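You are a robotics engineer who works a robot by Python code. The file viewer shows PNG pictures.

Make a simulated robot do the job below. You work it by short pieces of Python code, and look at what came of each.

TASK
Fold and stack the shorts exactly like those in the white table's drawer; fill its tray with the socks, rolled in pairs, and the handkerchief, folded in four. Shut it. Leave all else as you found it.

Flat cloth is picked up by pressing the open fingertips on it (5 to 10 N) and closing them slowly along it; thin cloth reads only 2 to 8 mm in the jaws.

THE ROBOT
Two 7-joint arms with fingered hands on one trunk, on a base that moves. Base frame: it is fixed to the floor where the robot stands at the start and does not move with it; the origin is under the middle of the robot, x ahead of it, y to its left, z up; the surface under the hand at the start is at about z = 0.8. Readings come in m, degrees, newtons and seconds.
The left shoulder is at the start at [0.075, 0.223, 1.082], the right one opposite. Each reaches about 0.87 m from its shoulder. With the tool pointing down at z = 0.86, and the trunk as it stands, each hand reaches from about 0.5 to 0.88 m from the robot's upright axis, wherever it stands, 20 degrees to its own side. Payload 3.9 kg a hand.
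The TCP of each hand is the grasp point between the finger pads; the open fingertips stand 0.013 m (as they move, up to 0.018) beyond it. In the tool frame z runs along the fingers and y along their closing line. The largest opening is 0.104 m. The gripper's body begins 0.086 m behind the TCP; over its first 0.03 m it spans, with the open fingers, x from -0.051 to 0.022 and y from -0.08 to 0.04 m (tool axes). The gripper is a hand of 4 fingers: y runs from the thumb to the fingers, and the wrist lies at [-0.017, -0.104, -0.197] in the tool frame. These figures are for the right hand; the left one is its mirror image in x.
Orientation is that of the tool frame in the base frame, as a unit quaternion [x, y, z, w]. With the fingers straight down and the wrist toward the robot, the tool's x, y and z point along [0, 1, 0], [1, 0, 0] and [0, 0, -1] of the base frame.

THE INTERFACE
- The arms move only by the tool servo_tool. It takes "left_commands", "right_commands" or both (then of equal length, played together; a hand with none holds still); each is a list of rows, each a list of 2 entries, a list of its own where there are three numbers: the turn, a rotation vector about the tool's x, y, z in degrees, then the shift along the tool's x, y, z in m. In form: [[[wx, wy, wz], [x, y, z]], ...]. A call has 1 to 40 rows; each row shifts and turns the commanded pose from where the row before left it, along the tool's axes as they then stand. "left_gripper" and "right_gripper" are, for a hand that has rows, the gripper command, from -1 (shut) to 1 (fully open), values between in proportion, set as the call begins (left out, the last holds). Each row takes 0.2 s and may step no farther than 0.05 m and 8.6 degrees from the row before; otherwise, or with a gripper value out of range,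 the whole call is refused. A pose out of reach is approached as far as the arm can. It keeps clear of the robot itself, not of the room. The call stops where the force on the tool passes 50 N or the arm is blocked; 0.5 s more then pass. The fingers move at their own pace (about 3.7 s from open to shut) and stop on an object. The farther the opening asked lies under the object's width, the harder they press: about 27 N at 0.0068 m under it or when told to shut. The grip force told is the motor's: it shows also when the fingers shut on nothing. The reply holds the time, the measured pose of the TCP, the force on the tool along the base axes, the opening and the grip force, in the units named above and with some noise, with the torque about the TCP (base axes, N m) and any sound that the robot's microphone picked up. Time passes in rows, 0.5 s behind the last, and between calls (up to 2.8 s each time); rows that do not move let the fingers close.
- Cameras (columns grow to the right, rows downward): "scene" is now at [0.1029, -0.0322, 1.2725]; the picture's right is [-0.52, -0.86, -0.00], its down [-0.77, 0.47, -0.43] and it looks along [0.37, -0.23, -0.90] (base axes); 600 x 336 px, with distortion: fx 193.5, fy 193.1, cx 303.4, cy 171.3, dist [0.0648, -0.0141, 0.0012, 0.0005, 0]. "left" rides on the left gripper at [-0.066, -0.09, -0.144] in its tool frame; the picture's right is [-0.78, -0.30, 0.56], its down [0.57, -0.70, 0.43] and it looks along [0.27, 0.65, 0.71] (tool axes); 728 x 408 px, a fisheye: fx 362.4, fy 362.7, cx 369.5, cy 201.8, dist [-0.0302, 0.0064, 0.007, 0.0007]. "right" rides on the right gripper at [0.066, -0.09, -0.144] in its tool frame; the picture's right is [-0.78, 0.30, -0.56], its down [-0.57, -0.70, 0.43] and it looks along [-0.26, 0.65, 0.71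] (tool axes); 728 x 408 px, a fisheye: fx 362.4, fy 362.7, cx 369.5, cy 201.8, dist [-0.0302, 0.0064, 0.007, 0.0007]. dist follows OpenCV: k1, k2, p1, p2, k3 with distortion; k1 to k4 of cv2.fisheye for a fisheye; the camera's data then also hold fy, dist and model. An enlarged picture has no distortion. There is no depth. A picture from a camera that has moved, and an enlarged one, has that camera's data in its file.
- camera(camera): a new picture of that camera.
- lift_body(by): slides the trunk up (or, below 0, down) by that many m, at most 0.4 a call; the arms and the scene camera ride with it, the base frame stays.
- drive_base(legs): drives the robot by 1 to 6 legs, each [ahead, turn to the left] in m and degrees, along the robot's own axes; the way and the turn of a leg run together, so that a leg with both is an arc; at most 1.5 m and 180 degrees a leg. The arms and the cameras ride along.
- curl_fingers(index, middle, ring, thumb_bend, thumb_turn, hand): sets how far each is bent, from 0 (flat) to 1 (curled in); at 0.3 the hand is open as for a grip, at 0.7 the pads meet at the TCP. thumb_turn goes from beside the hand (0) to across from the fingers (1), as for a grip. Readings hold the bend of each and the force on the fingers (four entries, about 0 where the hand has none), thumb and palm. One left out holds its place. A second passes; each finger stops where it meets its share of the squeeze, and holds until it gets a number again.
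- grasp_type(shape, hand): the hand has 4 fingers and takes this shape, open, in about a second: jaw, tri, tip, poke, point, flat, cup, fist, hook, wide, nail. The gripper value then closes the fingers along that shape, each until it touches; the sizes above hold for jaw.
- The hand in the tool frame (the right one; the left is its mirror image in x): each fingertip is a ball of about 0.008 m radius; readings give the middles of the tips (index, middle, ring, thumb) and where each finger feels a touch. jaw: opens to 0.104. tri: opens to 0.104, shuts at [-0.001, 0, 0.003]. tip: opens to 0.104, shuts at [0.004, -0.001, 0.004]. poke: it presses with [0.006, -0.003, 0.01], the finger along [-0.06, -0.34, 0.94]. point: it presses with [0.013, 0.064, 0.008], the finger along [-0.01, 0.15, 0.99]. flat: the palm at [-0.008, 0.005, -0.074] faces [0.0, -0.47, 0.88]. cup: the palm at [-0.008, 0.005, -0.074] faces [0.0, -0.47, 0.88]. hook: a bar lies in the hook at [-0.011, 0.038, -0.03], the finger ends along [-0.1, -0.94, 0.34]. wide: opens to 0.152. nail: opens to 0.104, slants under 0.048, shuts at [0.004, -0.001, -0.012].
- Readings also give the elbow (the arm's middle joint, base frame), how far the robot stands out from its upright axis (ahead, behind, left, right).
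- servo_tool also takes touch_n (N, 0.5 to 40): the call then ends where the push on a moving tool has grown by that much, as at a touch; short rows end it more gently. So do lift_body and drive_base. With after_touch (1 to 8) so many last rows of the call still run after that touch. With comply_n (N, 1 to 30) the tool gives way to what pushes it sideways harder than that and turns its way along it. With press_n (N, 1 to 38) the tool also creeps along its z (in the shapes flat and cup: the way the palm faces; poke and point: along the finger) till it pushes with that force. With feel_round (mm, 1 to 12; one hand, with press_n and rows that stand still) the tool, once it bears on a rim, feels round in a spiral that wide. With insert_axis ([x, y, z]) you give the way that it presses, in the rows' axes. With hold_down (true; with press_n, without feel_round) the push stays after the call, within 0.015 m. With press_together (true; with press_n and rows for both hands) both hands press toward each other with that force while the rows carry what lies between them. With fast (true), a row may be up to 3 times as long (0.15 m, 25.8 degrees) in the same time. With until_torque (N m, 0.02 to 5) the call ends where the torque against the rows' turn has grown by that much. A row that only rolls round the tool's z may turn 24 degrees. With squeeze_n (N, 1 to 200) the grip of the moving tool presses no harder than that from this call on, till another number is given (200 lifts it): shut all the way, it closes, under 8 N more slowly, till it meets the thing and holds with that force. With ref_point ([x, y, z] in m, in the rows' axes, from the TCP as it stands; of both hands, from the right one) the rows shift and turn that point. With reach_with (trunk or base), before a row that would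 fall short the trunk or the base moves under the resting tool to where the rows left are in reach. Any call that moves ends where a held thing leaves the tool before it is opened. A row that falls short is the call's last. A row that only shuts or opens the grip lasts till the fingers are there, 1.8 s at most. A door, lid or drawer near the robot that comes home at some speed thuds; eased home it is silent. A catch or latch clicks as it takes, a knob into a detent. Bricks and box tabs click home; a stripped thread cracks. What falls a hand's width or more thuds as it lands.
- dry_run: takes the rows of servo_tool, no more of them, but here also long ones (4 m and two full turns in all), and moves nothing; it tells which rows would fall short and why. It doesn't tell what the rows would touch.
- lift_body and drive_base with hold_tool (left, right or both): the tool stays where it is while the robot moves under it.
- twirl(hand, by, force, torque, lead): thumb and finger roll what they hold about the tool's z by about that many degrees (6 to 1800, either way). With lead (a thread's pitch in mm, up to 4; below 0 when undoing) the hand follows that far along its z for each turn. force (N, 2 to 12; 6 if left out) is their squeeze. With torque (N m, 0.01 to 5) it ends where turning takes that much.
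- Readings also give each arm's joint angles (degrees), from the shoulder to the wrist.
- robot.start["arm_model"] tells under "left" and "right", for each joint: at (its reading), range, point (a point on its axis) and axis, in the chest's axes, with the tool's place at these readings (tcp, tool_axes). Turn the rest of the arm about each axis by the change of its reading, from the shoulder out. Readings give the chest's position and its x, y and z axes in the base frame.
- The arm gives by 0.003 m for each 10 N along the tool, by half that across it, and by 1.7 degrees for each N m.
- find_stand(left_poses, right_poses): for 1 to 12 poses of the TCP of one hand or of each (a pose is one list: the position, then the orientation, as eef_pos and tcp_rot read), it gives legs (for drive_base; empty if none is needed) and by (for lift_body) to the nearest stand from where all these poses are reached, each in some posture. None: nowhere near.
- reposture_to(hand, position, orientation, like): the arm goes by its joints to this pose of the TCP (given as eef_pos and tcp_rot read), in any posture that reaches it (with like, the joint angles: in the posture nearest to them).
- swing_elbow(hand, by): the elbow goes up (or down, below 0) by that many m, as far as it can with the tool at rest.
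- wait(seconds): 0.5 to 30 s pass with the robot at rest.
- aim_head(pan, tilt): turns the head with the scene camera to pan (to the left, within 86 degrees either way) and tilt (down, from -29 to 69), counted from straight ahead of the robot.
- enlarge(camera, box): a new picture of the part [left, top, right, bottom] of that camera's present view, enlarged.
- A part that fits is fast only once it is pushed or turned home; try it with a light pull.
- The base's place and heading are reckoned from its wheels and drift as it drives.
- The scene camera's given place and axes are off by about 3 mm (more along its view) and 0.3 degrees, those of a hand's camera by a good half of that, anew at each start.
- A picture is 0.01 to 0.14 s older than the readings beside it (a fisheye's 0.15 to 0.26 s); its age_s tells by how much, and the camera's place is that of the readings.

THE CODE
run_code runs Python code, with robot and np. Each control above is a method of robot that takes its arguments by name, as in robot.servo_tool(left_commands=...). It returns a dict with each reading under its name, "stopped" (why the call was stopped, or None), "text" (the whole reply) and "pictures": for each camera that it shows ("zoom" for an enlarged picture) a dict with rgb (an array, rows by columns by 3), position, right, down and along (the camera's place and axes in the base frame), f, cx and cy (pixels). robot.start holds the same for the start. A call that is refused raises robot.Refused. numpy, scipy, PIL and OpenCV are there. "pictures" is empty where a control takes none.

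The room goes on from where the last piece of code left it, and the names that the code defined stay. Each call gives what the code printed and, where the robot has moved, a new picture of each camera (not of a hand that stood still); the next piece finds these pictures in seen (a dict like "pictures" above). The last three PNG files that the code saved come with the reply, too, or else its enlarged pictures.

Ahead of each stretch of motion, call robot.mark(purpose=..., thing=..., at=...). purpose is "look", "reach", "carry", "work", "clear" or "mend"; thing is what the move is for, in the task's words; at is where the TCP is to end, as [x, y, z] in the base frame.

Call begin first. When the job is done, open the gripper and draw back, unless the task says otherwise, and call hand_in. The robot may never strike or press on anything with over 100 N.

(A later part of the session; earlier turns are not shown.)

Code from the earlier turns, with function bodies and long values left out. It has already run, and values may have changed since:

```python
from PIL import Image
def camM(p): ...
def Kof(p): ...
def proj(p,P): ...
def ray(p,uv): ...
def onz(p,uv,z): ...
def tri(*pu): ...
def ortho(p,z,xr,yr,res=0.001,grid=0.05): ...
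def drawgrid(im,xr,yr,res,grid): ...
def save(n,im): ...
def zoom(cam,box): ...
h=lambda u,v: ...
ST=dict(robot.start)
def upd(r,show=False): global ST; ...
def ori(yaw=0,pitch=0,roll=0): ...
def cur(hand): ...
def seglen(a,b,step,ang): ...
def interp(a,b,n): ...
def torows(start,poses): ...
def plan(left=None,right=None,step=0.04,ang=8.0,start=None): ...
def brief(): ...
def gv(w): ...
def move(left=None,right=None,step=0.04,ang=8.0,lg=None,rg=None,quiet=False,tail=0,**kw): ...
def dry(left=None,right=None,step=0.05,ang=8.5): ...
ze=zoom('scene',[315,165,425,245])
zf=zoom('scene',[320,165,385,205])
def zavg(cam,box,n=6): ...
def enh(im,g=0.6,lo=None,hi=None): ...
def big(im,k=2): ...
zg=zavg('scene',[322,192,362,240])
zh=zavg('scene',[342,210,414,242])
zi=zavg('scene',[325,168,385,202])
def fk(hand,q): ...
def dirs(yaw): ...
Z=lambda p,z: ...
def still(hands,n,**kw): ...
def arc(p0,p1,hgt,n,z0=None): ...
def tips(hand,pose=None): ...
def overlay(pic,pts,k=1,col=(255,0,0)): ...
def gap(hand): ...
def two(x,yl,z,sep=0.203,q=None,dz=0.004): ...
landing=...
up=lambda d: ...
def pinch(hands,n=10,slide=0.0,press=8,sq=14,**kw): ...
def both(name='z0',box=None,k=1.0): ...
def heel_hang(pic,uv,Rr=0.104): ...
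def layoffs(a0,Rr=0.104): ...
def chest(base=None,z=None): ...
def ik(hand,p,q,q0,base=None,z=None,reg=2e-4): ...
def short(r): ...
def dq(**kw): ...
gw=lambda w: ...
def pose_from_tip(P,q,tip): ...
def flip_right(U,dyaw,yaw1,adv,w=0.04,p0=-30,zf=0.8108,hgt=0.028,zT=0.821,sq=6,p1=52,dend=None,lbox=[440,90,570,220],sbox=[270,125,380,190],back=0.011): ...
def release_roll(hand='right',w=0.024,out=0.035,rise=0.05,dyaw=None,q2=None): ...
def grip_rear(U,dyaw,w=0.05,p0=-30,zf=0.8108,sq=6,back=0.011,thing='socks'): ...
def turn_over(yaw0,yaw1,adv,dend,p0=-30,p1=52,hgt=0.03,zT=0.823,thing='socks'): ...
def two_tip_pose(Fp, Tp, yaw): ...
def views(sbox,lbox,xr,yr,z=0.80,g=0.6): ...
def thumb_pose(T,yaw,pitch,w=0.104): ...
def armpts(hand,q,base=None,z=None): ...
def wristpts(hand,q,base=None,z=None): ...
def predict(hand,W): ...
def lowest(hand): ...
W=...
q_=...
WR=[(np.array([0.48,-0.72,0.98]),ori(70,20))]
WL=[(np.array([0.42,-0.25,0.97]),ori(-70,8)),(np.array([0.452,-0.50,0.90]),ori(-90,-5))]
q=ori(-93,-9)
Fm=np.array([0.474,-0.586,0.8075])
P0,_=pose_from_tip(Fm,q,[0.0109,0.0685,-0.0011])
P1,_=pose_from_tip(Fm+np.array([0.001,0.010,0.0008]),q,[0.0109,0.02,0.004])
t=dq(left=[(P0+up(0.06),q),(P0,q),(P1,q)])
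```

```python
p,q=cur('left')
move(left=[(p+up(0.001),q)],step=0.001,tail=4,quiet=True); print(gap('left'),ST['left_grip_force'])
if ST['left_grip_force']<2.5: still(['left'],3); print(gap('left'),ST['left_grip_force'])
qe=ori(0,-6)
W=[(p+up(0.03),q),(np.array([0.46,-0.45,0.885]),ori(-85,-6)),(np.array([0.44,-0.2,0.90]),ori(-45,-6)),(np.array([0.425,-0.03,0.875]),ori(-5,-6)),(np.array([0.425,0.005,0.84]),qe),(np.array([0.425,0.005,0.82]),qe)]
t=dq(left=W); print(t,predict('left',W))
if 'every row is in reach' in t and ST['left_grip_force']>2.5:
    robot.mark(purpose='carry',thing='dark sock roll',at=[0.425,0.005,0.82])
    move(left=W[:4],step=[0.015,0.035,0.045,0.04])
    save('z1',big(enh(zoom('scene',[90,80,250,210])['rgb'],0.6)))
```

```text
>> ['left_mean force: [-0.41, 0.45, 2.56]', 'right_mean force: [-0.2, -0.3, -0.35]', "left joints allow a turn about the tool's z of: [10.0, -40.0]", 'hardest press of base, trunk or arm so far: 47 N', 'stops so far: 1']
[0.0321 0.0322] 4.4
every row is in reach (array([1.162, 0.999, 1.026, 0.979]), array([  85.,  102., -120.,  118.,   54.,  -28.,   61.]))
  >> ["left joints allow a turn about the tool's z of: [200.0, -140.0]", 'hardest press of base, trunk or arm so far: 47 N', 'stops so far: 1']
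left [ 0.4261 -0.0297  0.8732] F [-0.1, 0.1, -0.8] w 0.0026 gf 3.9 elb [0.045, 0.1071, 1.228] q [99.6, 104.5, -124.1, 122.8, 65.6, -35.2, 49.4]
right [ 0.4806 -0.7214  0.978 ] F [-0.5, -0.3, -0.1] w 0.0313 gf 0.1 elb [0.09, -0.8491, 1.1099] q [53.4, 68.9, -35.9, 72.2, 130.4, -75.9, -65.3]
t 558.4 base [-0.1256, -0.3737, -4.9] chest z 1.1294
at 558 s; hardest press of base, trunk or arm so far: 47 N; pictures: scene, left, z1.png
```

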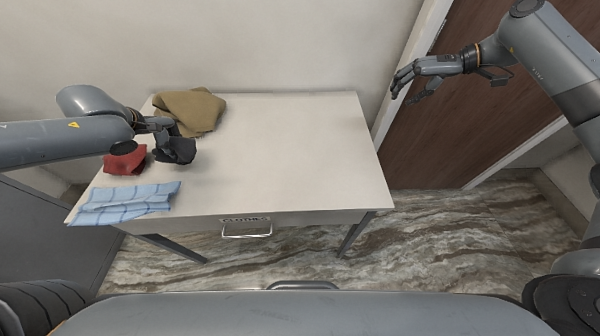

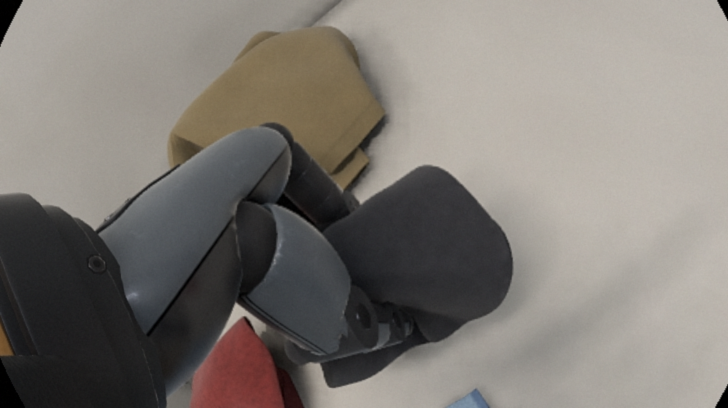

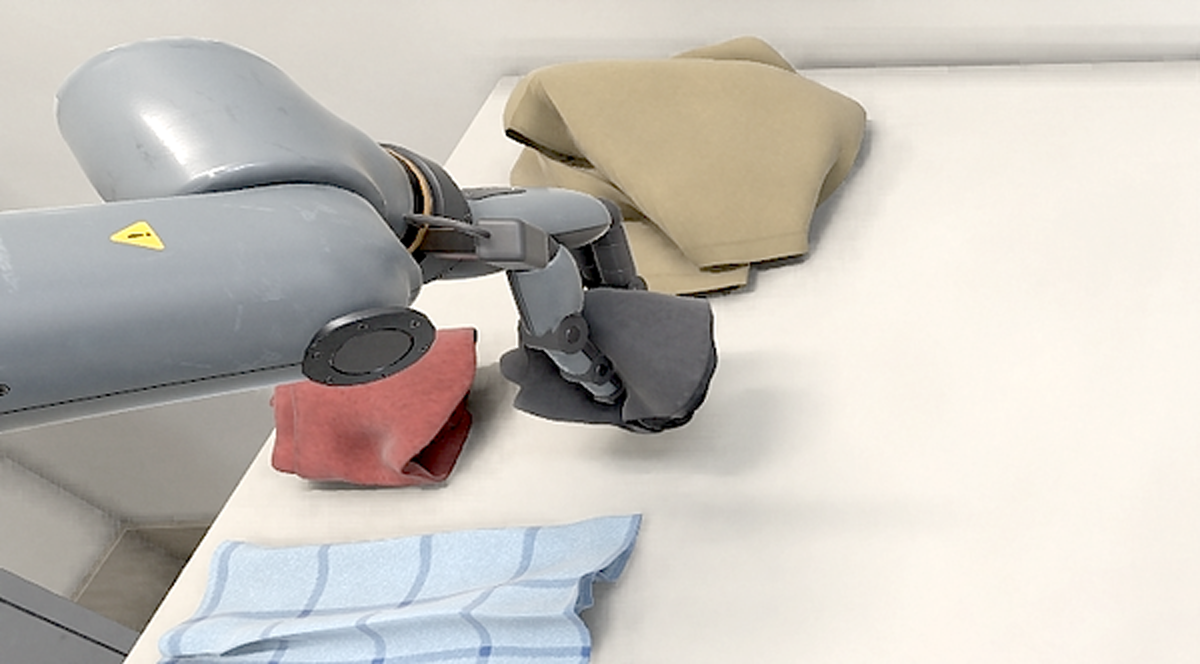

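```python
move(left=[(np.array([0.437,0.008,0.845]),qe),(np.array([0.437,0.008,0.8205]),qe)],step=[0.025,0.012],quiet=True)
robot.mark(purpose='clear',thing='dark sock roll',at=[0.47,0.0,0.98])
still(['left'],7,left_gripper=gw(0.07),squeeze_n=200)
move(left=[(np.array([0.437,0.008,0.88]),qe),(np.array([0.47,0.0,0.98]),ori(0,5))],step=[0.02,0.035])
save('z1',big(enh(zoom('scene',[90,70,250,210])['rgb'],0.6)))
```

```text
>> ["left joints allow a turn about the tool's z of: [10.0, -170.0]", 'hardest press of base, trunk or arm so far: 47 N', 'stops so far: 1']
  >> ['left_mean force: [-0.05, 0.33, -0.25]', 'right_mean force: [-0.26, 0.02, -0.37]', 'hardest press of base, trunk or arm so far: 47 N', 'stops so far: 1']
  >> ["left joints allow a turn about the tool's z of: [190.0, -140.0]", 'hardest press of base, trunk or arm so far: 47 N', 'stops so far: 1']
left [ 0.4696 -0.0001  0.9798] F [-0.3, 0.3, -0.4] w 0.0702 gf 0.0 elb [0.015, 0.1119, 1.23] q [101.4, 111.0, -112.5, 121.5, 68.1, -39.6, 48.0]
right [ 0.4804 -0.7212  0.9782] F [-0.1, -0.1, -0.4] w 0.0313 gf 0.0 elb [0.09, -0.8491, 1.1099] q [53.4, 68.9, -35.9, 72.2, 130.4, -75.9, -65.3]
t 563.8 base [-0.1256, -0.3737, -4.9] chest z 1.1294
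at 564 s; hardest press of base, trunk or arm so far: 47 N; pictures: scene, left, z1.png
```

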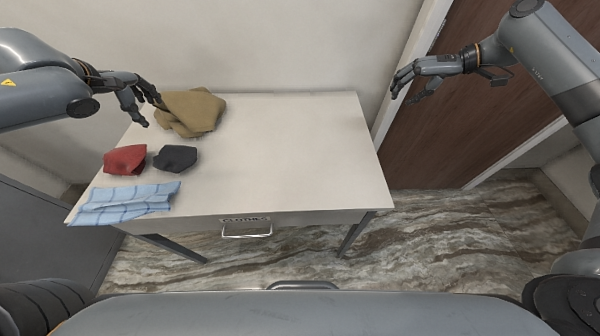

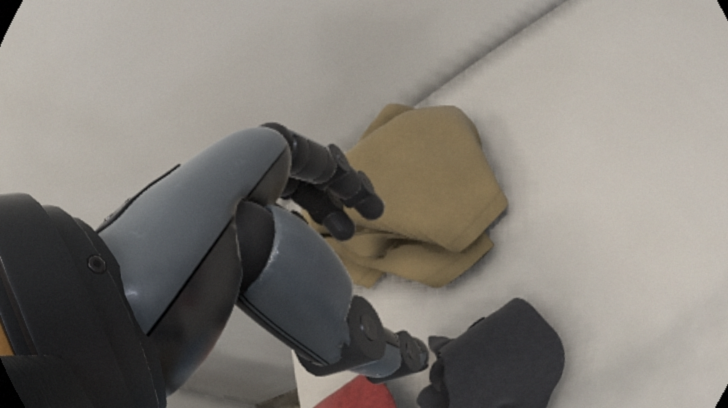

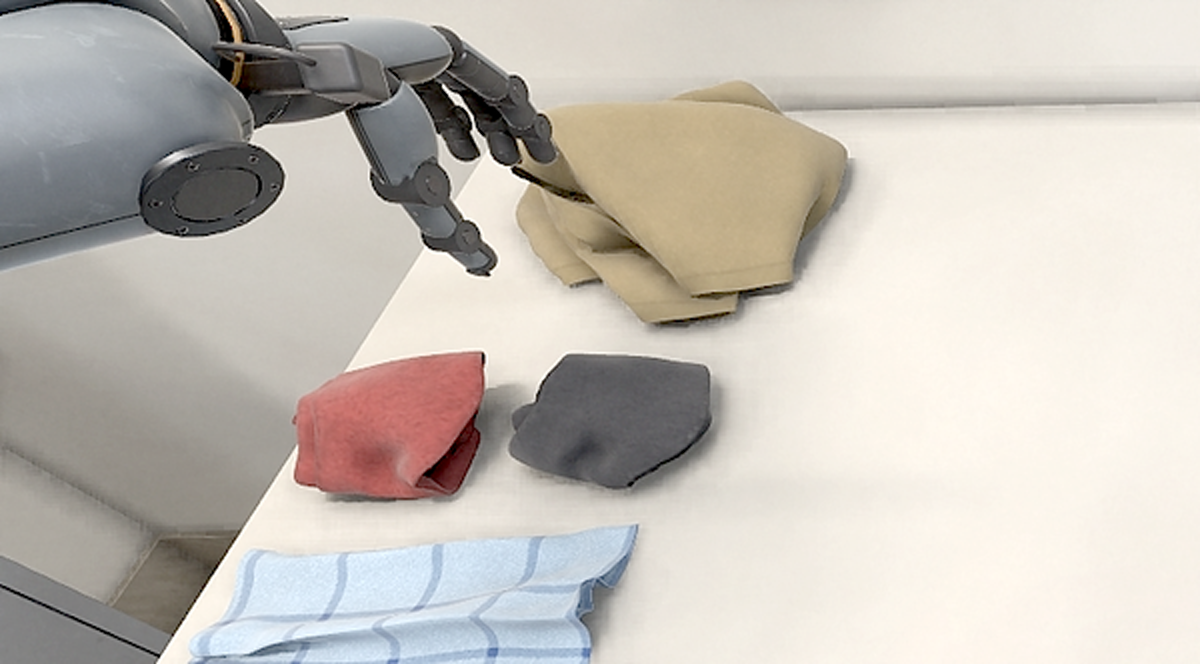

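```python
import os
print(os.getcwd(),sorted(os.listdir('.'))[:60])
zs=zoom('scene',[140,80,240,145]); zl=zoom('left',[310,90,530,310]); zr=zoom('right',[290,40,410,160])
save('z0',big(enh(zs['rgb'],0.8))); save('z1',enh(zl['rgb'],0.7)); save('z2',enh(zr['rgb'],0.8))
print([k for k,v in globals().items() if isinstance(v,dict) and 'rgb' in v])
```

```text
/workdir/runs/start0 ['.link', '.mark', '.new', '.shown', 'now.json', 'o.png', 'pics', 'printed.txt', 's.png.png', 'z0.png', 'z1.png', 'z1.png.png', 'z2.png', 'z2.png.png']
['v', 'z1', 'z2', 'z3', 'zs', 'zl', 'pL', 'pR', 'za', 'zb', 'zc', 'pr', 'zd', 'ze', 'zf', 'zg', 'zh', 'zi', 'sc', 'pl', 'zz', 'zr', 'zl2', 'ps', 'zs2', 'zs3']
at 564 s; hardest press of base, trunk or arm so far: 47 N; pictures: z0.png, z1.png, z2.png
```

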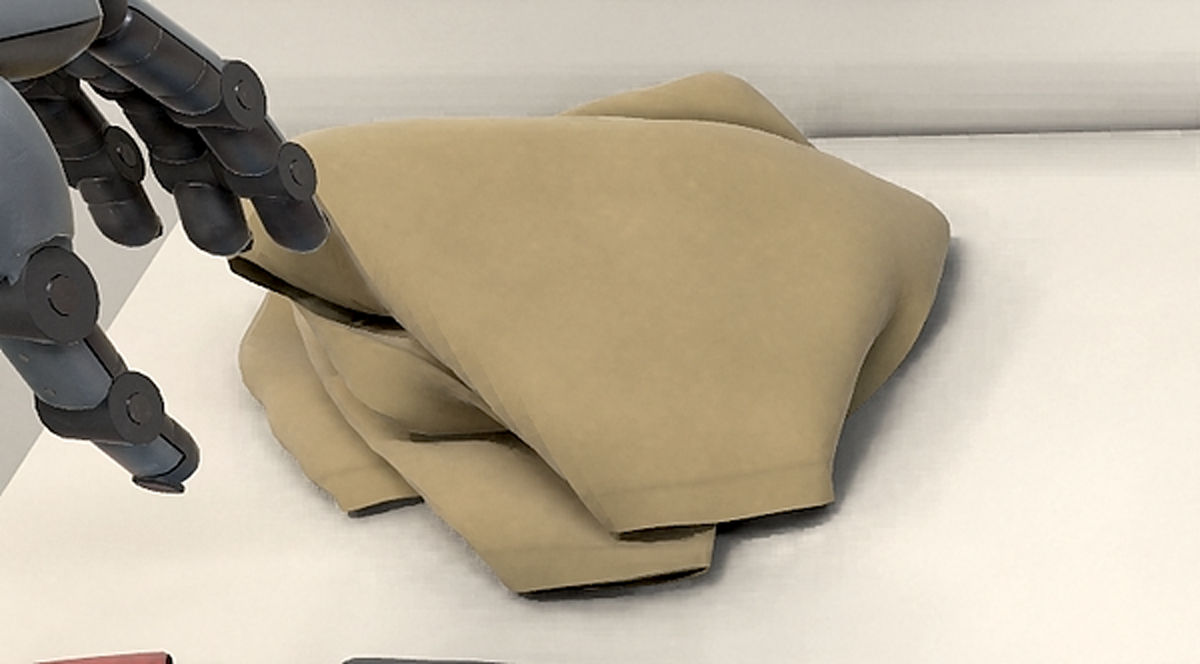

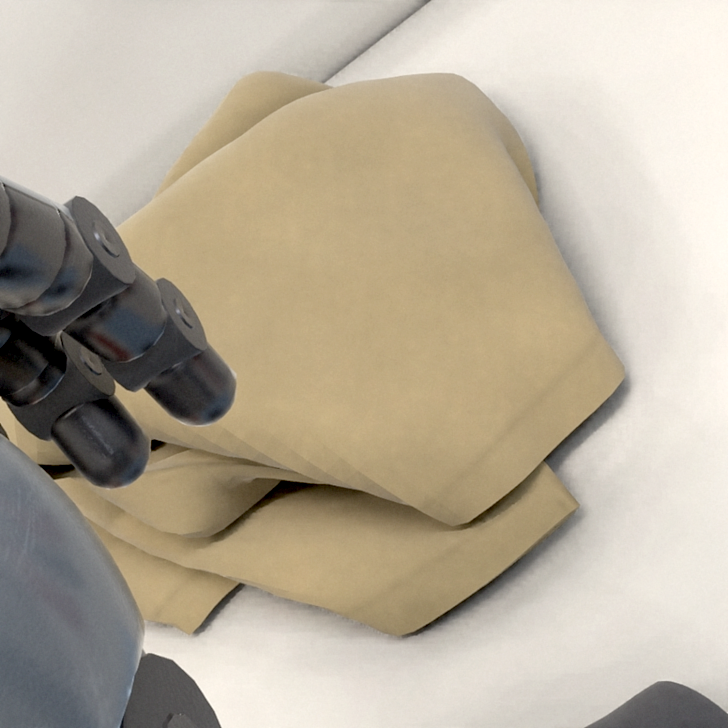

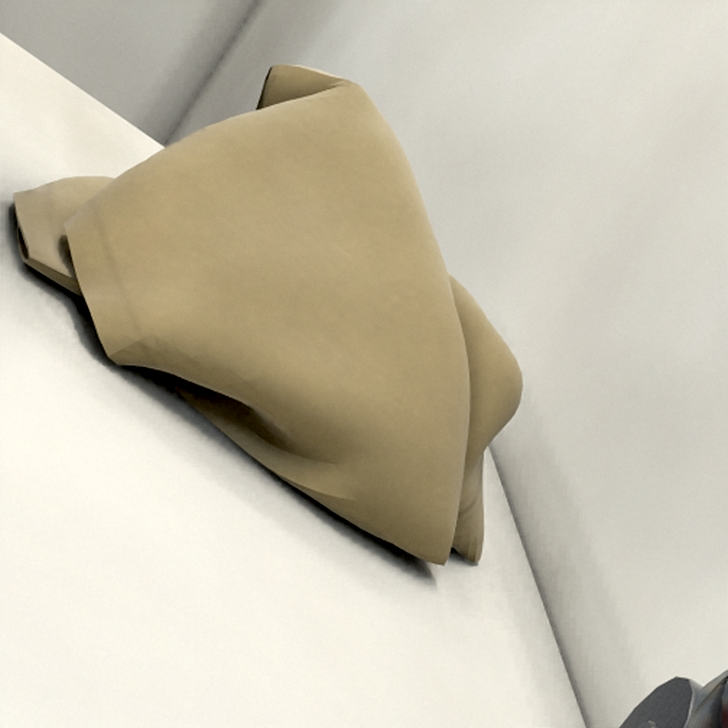

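View /workdir/runs/start0/pics/035_scene.png

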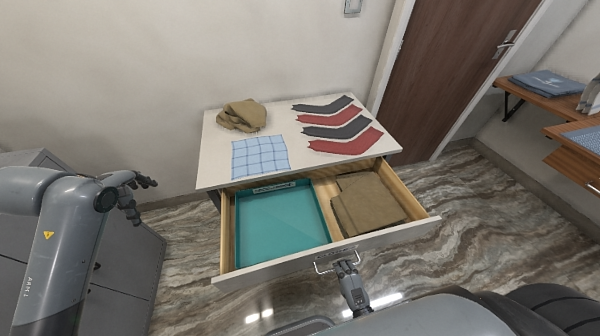

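```python
def ld(n): return np.array(Image.open('pics/'+n).convert('RGB'))
for nm,v_ in [('ze',ze),('zf',zf),('zg',zg),('zh',zh),('zi',zi)]: print(nm,v_['rgb'].shape,np.round(v_['position'],3),np.round(v_['along'],2))
save('z0',big(enh(ld('036_zoom.png'),0.7))); save('z1',big(enh(zg['rgb'],0.7))); save('z2',enh(zi['rgb'],0.7) if zi['rgb'].shape[0]>400 else big(enh(zi['rgb'],0.7)))
```

```text
ze (332, 600, 3) [-0.313 -0.018  1.412] [ 0.64 -0.2  -0.74]
zf (332, 600, 3) [-0.313 -0.018  1.412] [ 0.64 -0.2  -0.74]
zg (332, 600, 3) [-0.313 -0.018  1.412] [ 0.64 -0.2  -0.74]
zh (332, 600, 3) [-0.313 -0.018  1.412] [ 0.64 -0.2  -0.74]
zi (332, 600, 3) [-0.313 -0.018  1.412] [ 0.64 -0.2  -0.74]
at 564 s; hardest press of base, trunk or arm so far: 47 N; pictures: z0.png, z1.png, z2.png
```

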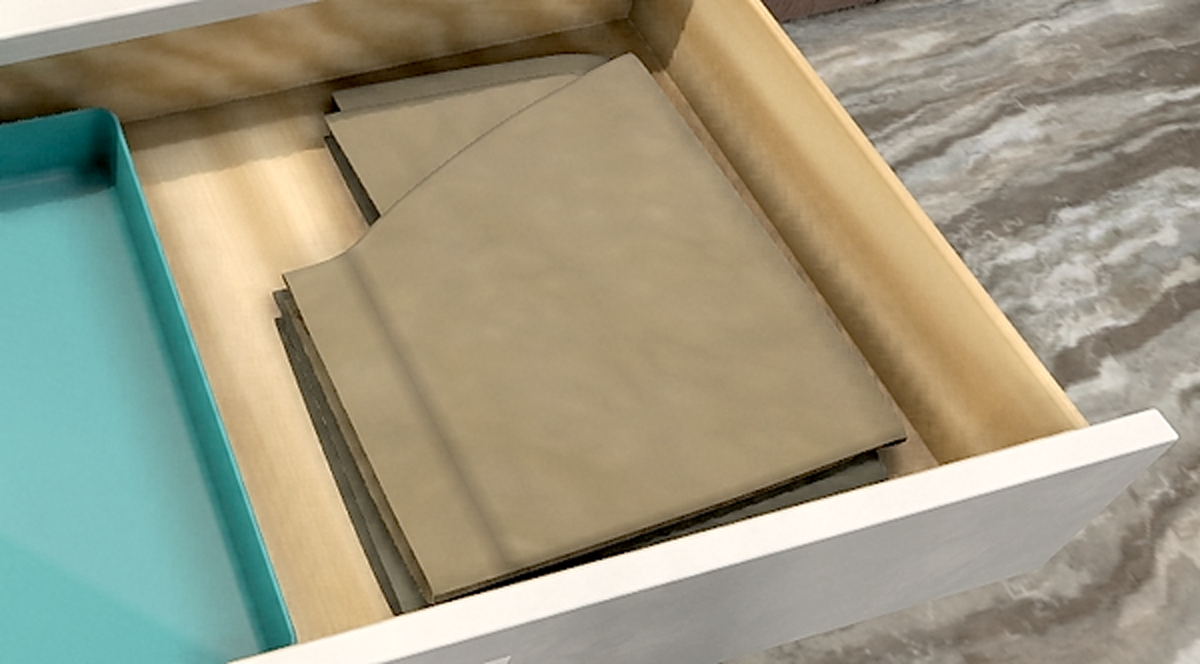

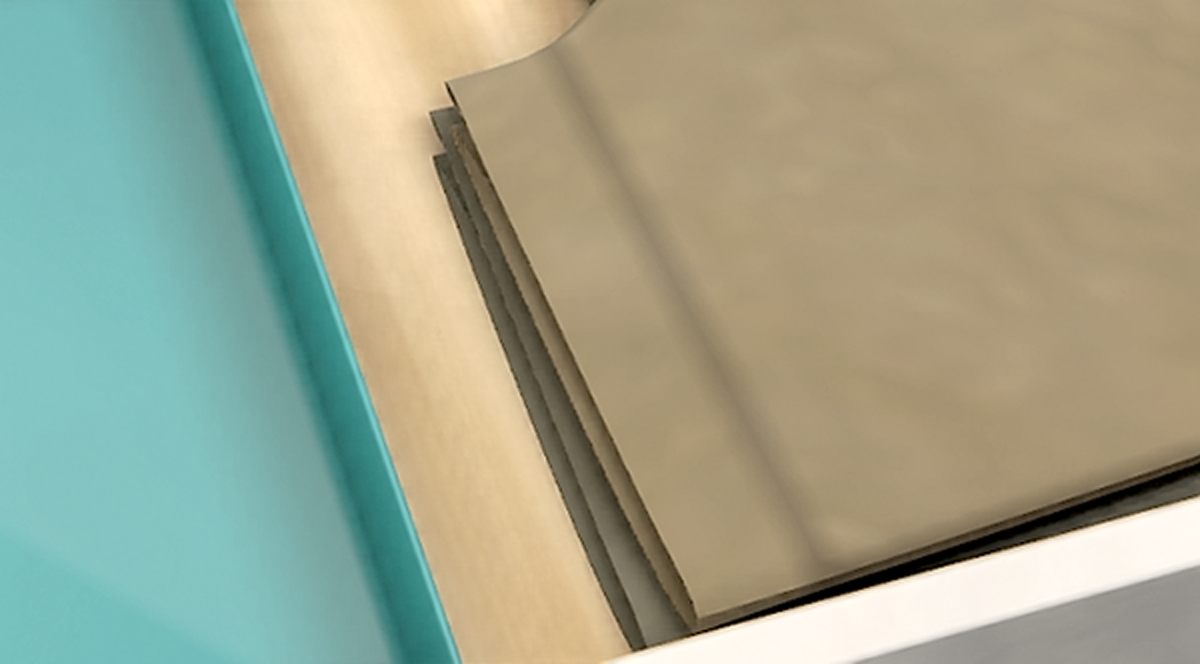

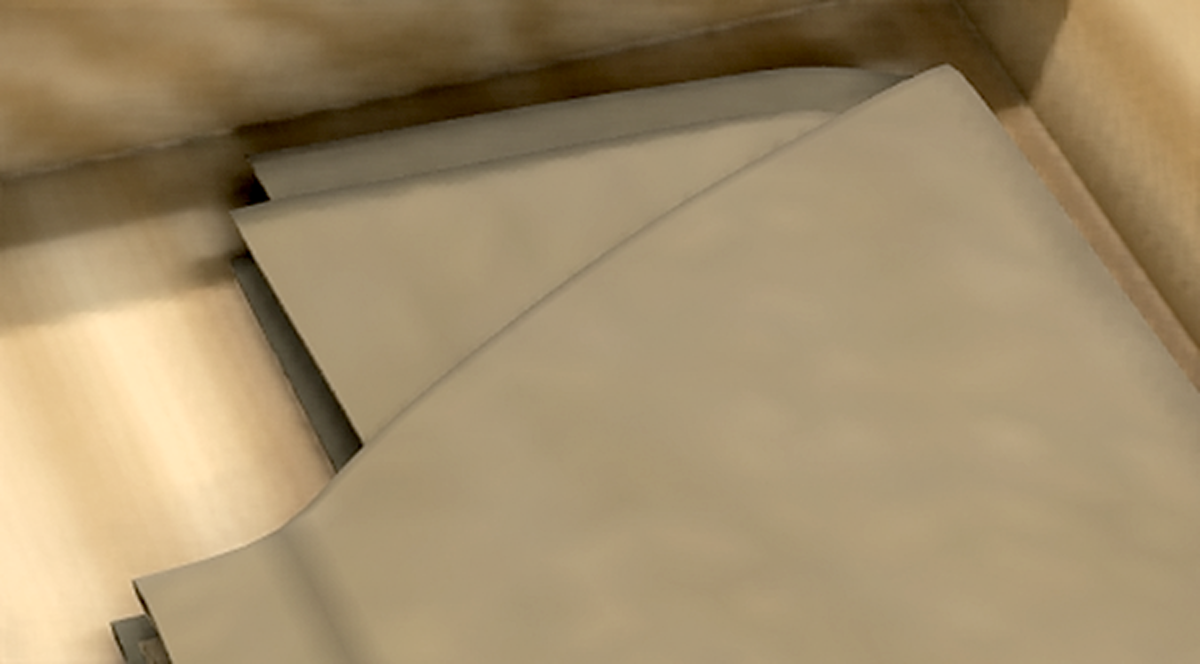

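```python
for nm,a,b,c in [('top L',(620,537),(460,527),(65,232)),('top R',(833,503),(626,378),(110,358)),('2nd L',(520,595),(405,636),(14,200)),('2nd R',(710,570),(579,507),(25,262))]:
    print(nm,tri((zs,h(*a)),(zl,b),(zr,c)))
print('3rd',tri((zs,h(350,513)),(zl,(192,633))))
print('right tip',tri((zs,h(948,232)),(zr,(443,563))))
print('back peak',tri((zs,h(715,72)),(zl,(262,72)),(zr,(520,375))))
print('left peak',tri((zs,h(230,262)),(zr,(260,108))))
print('stitch',tri((zs,h(828,462)),(zl,(590,338))))
save('z0',ortho(zl,0.81,(0.5,0.86),(-0.2,0.2),0.0005,0.02))
```

```text
top L (array([ 0.5669, -0.015 ,  0.8079]), [0.0034, 0.0054, 0.0029])
top R (array([ 0.5897, -0.0856,  0.7973]), [0.0032, 0.0065, 0.0038])
2nd L (array([0.5507, 0.0215, 0.7963]), [0.0031, 0.0057, 0.0028])
2nd R (array([ 0.5529, -0.0493,  0.8013]), [0.0028, 0.004, 0.0014])
3rd (array([0.5876, 0.09  , 0.8073]), [0.0049, 0.0049])
right tip (array([ 0.7506, -0.111 ,  0.8061]), [0.0024, 0.0024])
back peak (array([ 0.7563, -0.0423,  0.8736]), [0.003, 0.0058, 0.0028])
left peak (array([0.6446, 0.1064, 0.8741]), [0.0048, 0.0048])
stitch (array([ 0.6041, -0.0839,  0.8031]), [0.0041, 0.0041])
at 564 s; hardest press of base, trunk or arm so far: 47 N; pictures: z0.png
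```

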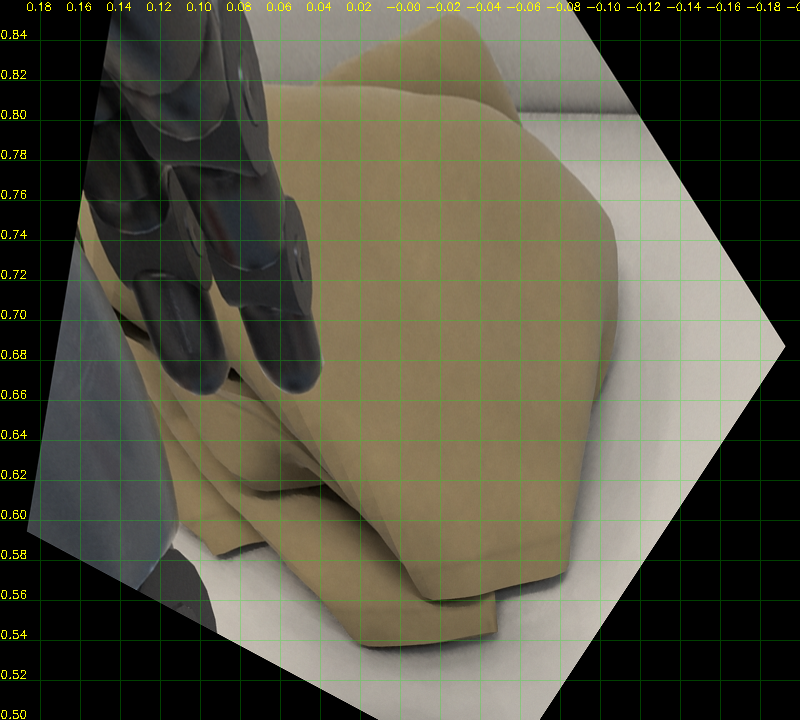

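```python
robot.mark(purpose='reach',thing='shorts',at=[0.612,-0.068,0.81])
r=upd(robot.grasp_type(shape='jaw',hand='left'))
qg=ori(-8,-0.5); Pg=np.array([0.615,-0.071,0.8])
W=[(np.array([0.56,-0.05,0.94]),ori(-5,2)),(Z(Pg,0.875),qg)]
print(dq(left=W+[(Z(Pg,0.81),qg)]),predict('left',W+[(Z(Pg,0.81),qg)]))
move(left=W,step=[0.015,0.012],lg=gv(0.04))
im,zz=landing('left',z=0.80,box=[270,150,528,408]); save('z0',enh(im,0.7))
```

```text
every row is in reach (array([1.168, 0.983, 1.007, 0.963]), array([  82.,   66., -110.,   78.,   80.,  -23.,   41.]))
  >> ["left joints allow a turn about the tool's z of: [0.0, -100.0]", 'hardest press of base, trunk or arm so far: 47 N', 'stops so far: 1']
left [ 0.6155 -0.0705  0.8749] F [-0.3, 0.1, -0.3] w 0.0406 gf 0.1 elb [0.194, 0.0269, 1.2009] q [89.3, 70.4, -109.8, 82.4, 86.3, -29.4, 35.5]
right [ 0.4805 -0.7212  0.9782] F [-0.5, -0.2, -0.2] w 0.0313 gf 0.1 elb [0.09, -0.8491, 1.1099] q [53.4, 68.8, -36.0, 72.2, 130.4, -75.9, -65.4]
t 569.1 base [-0.1256, -0.3737, -4.9] chest z 1.1303
at 569 s; hardest press of base, trunk or arm so far: 47 N; pictures: scene, left, z0.png
```

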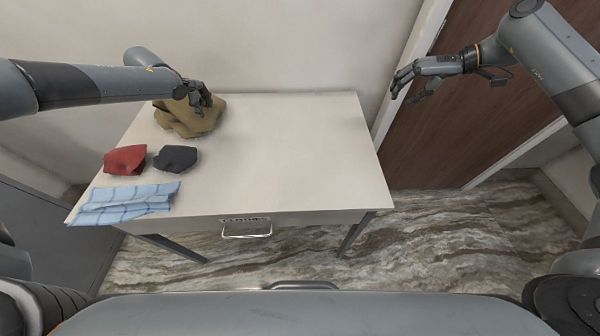

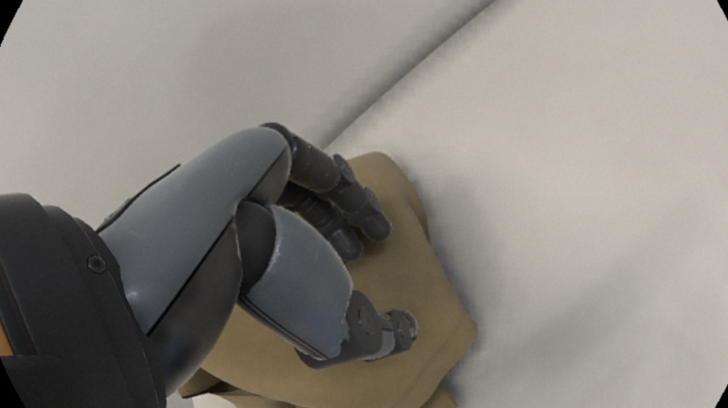

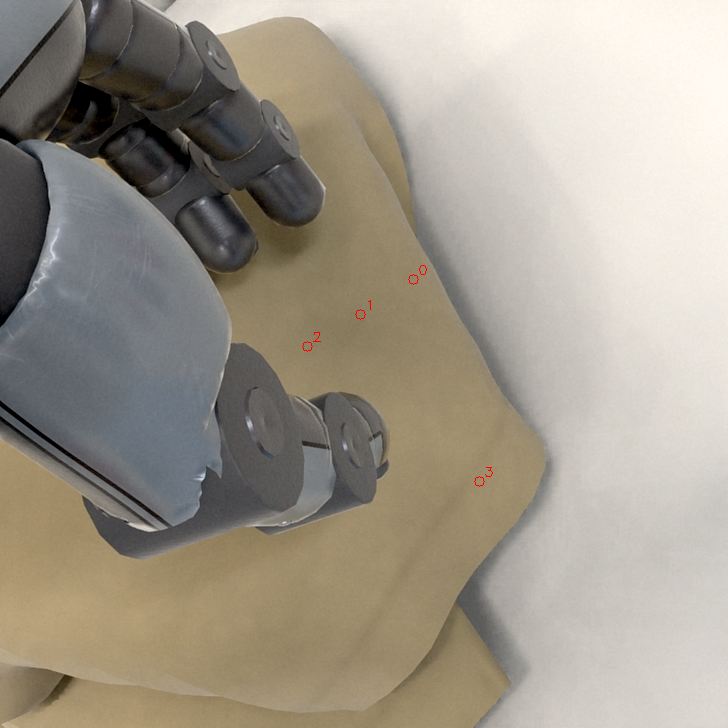

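```python
Pg=np.array([0.613,-0.068,0.8])
move(left=[(Z(Pg,0.84),qg),(Z(Pg,0.816),qg)],step=[0.015,0.008],quiet=True); print(ST['left_ft_force'])
still(['left'],4,press_n=8)
pinch(['left'],n=8,press=8,sq=20)
p,q=cur('left')
robot.mark(purpose='carry',thing='shorts',at=[0.58,-0.40,1.2])
if min(gap('left'))>0.013:
    move(left=[(p+up(0.04),q),(np.array([0.62,-0.10,0.98]),ori(-12,12))],step=[0.015,0.03]); print(gap('left'))
save('z1',big(enh(zoom('scene',[110,50,290,160])['rgb'],0.8))); save('z2',enh(zoom('right',[260,0,440,180])['rgb'],0.8))
```

```text
>> ["left joints allow a turn about the tool's z of: [0.0, -100.0]", 'hardest press of base, trunk or arm so far: 47 N', 'stops so far: 1']
[-0.3, 0.0, 8.4]
  >> ['left_mean force: [-1.11, -0.14, 8.49]', 'right_mean force: [-0.2, -0.22, -0.21]', 'hardest press of base, trunk or arm so far: 47 N', 'stops so far: 1']
left [ 0.6148 -0.0698  0.8226] F [0.6, -2.1, 8.2] w 0.0 gf 20.0 elb [0.2051, 0.0189, 1.1769] q [84.1, 66.6, -111.8, 78.8, 81.9, -22.8, 39.6]
right [ 0.4794 -0.722   0.9785] F [-0.3, 0.1, -0.2] w 0.0313 gf 0.0 elb [0.0899, -0.8491, 1.1107] q [53.3, 68.8, -36.0, 72.2, 130.4, -75.8, -65.5]
t 575.6 base [-0.1256, -0.3737, -4.9] chest z 1.1309
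gap [array([0.0167, 0.0219])]
  >> ["left joints allow a turn about the tool's z of: [0.0, -130.0]", 'hardest press of base, trunk or arm so far: 47 N', 'stops so far: 1']
left [ 0.6194 -0.0981  0.9736] F [-0.3, -0.1, -0.8] w 0.0 gf 19.8 elb [0.1581, 0.053, 1.228] q [94.4, 80.2, -106.8, 94.6, 71.5, -26.0, 45.7]
right [ 0.4804 -0.7212  0.9781] F [-0.1, -0.2, -0.3] w 0.0313 gf 0.0 elb [0.0899, -0.8491, 1.1107] q [53.3, 68.8, -36.0, 72.2, 130.4, -75.8, -65.5]
t 578.1 base [-0.1256, -0.3737, -4.9] chest z 1.1313
[0.0168 0.0193]
at 579 s; hardest press of base, trunk or arm so far: 47 N; pictures: scene, left, z1.png, z2.png
```

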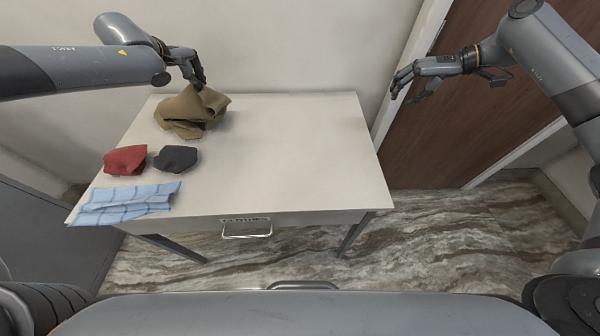

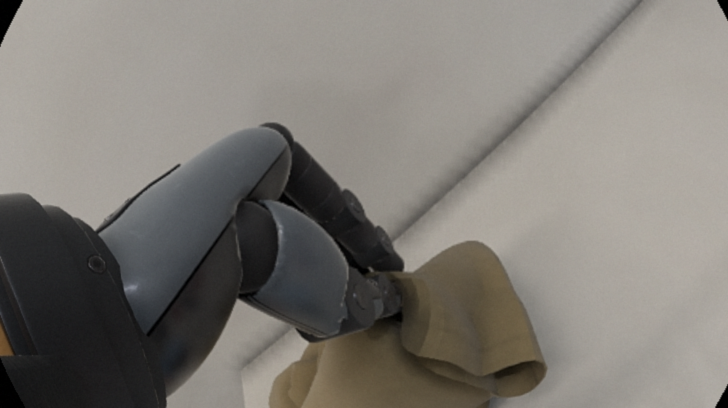

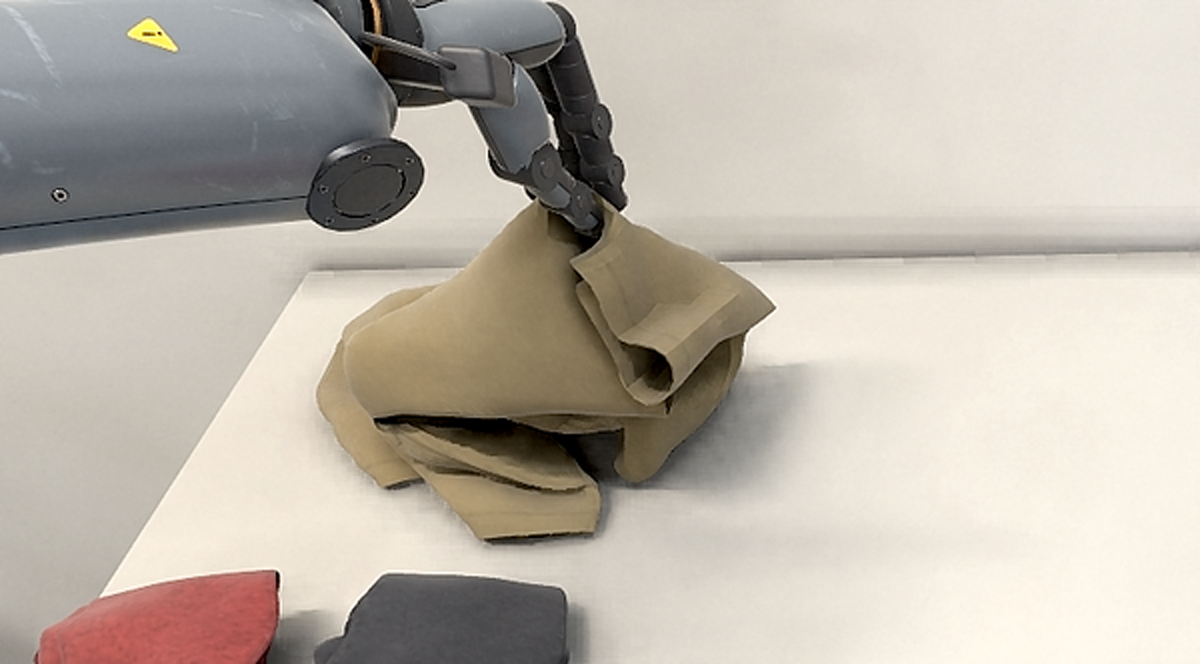

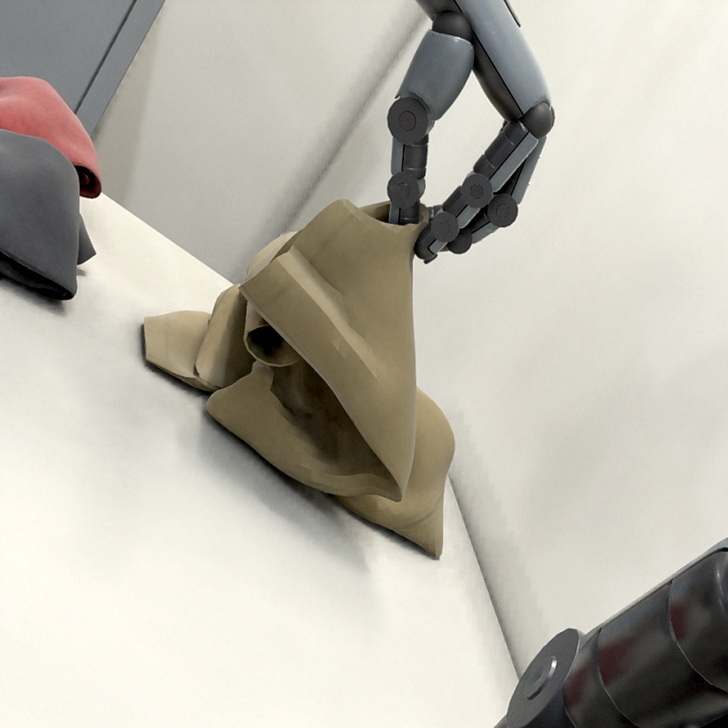

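```python
W=[(np.array([0.60,-0.22,1.14]),ori(-15,40))]
print(dq(left=W),predict('left',W))
move(left=W,step=0.035,quiet=True)
r=upd(robot.lift_body(by=0.25))
W=[(np.array([0.53,-0.33,1.44]),ori(-15,50))]
print(dq(left=W))
move(left=W,step=0.03); print(gap('left'))
r=upd(robot.aim_head(pan=0,tilt=40))
save('z1',big(enh(zoom('scene',[170,30,430,280])['rgb'],0.8)))
```

```text
every row is in reach (array([1.212, 1.164, 1.223, 1.211]), array([ 83.,  86., -82., 111.,  21., -31.,  86.]))
  >> ["left joints allow a turn about the tool's z of: [360.0, -130.0]", 'hardest press of base, trunk or arm so far: 47 N', 'stops so far: 1']
every row is in reach
  >> ["left joints allow a turn about the tool's z of: [360.0, -100.0]", 'hardest press of base, trunk or arm so far: 47 N', 'stops so far: 1']
left [ 0.5299 -0.3316  1.441 ] F [-0.9, 0.0, -1.9] w 0.0 gf 19.5 elb [0.161, 0.0499, 1.477] q [90.8, 79.5, -83.7, 123.9, 8.4, -51.6, 100.0]
right [ 0.4805 -0.7227  1.2275] F [-0.4, -0.2, -0.5] w 0.0313 gf 0.1 elb [0.09, -0.849, 1.361] q [53.4, 68.9, -36.1, 72.1, 130.5, -75.9, -65.5]
t 585.9 base [-0.1256, -0.3737, -4.9] chest z 1.3805
[0.0177 0.0191]
at 587 s; hardest press of base, trunk or arm so far: 47 N; pictures: scene, right, left, z1.png
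```

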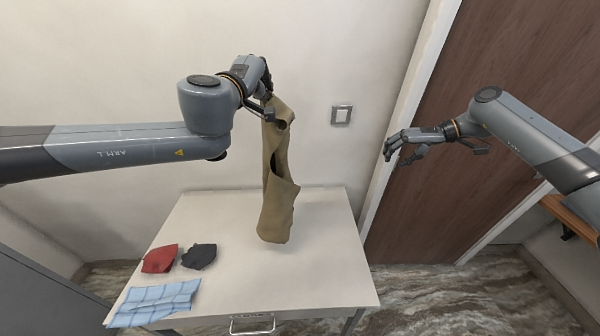

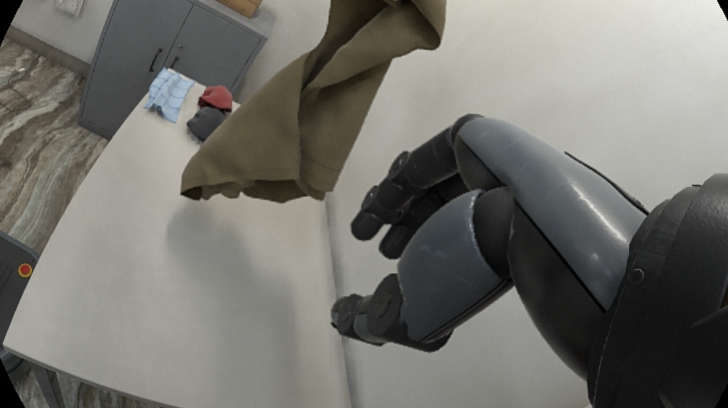

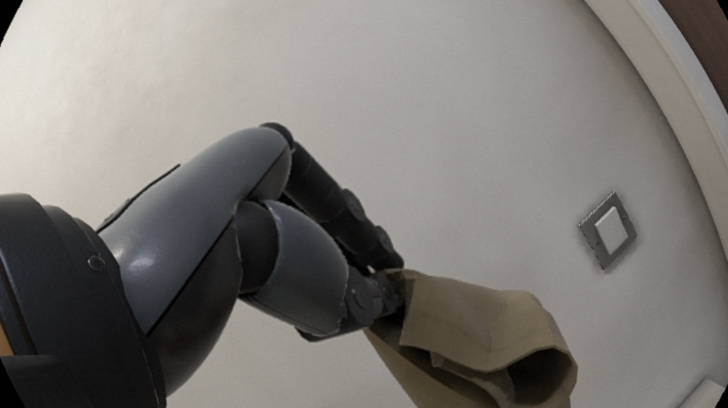

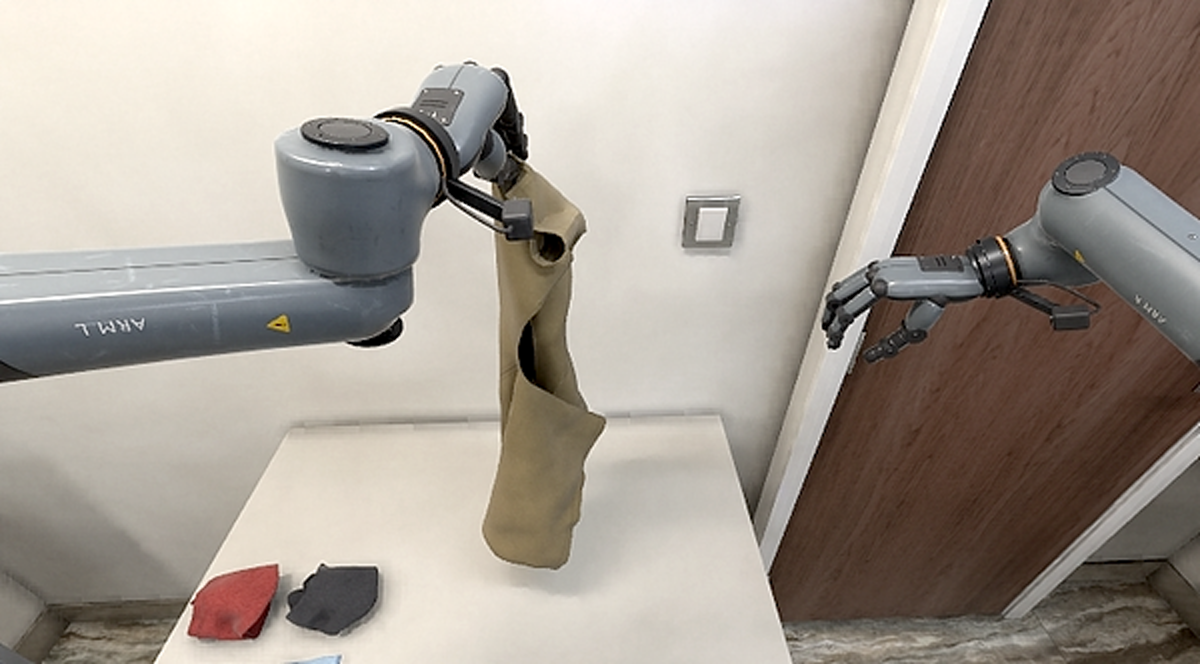

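```python
za=zoom('scene',[220,85,340,165]); zb=zoom('scene',[215,160,345,250]); zr=zoom('right',[165,0,455,250]); zr2=zoom('right',[170,90,350,240])
save('z0',np.vstack([big(enh(za['rgb'],0.8)),big(enh(zb['rgb'],0.8))])); save('z1',enh(zr['rgb'],0.6)); save('z2',enh(zr2['rgb'],0.6))
```

```text
at 591 s; hardest press of base, trunk or arm so far: 47 N; pictures: z0.png, z1.png, z2.png
```

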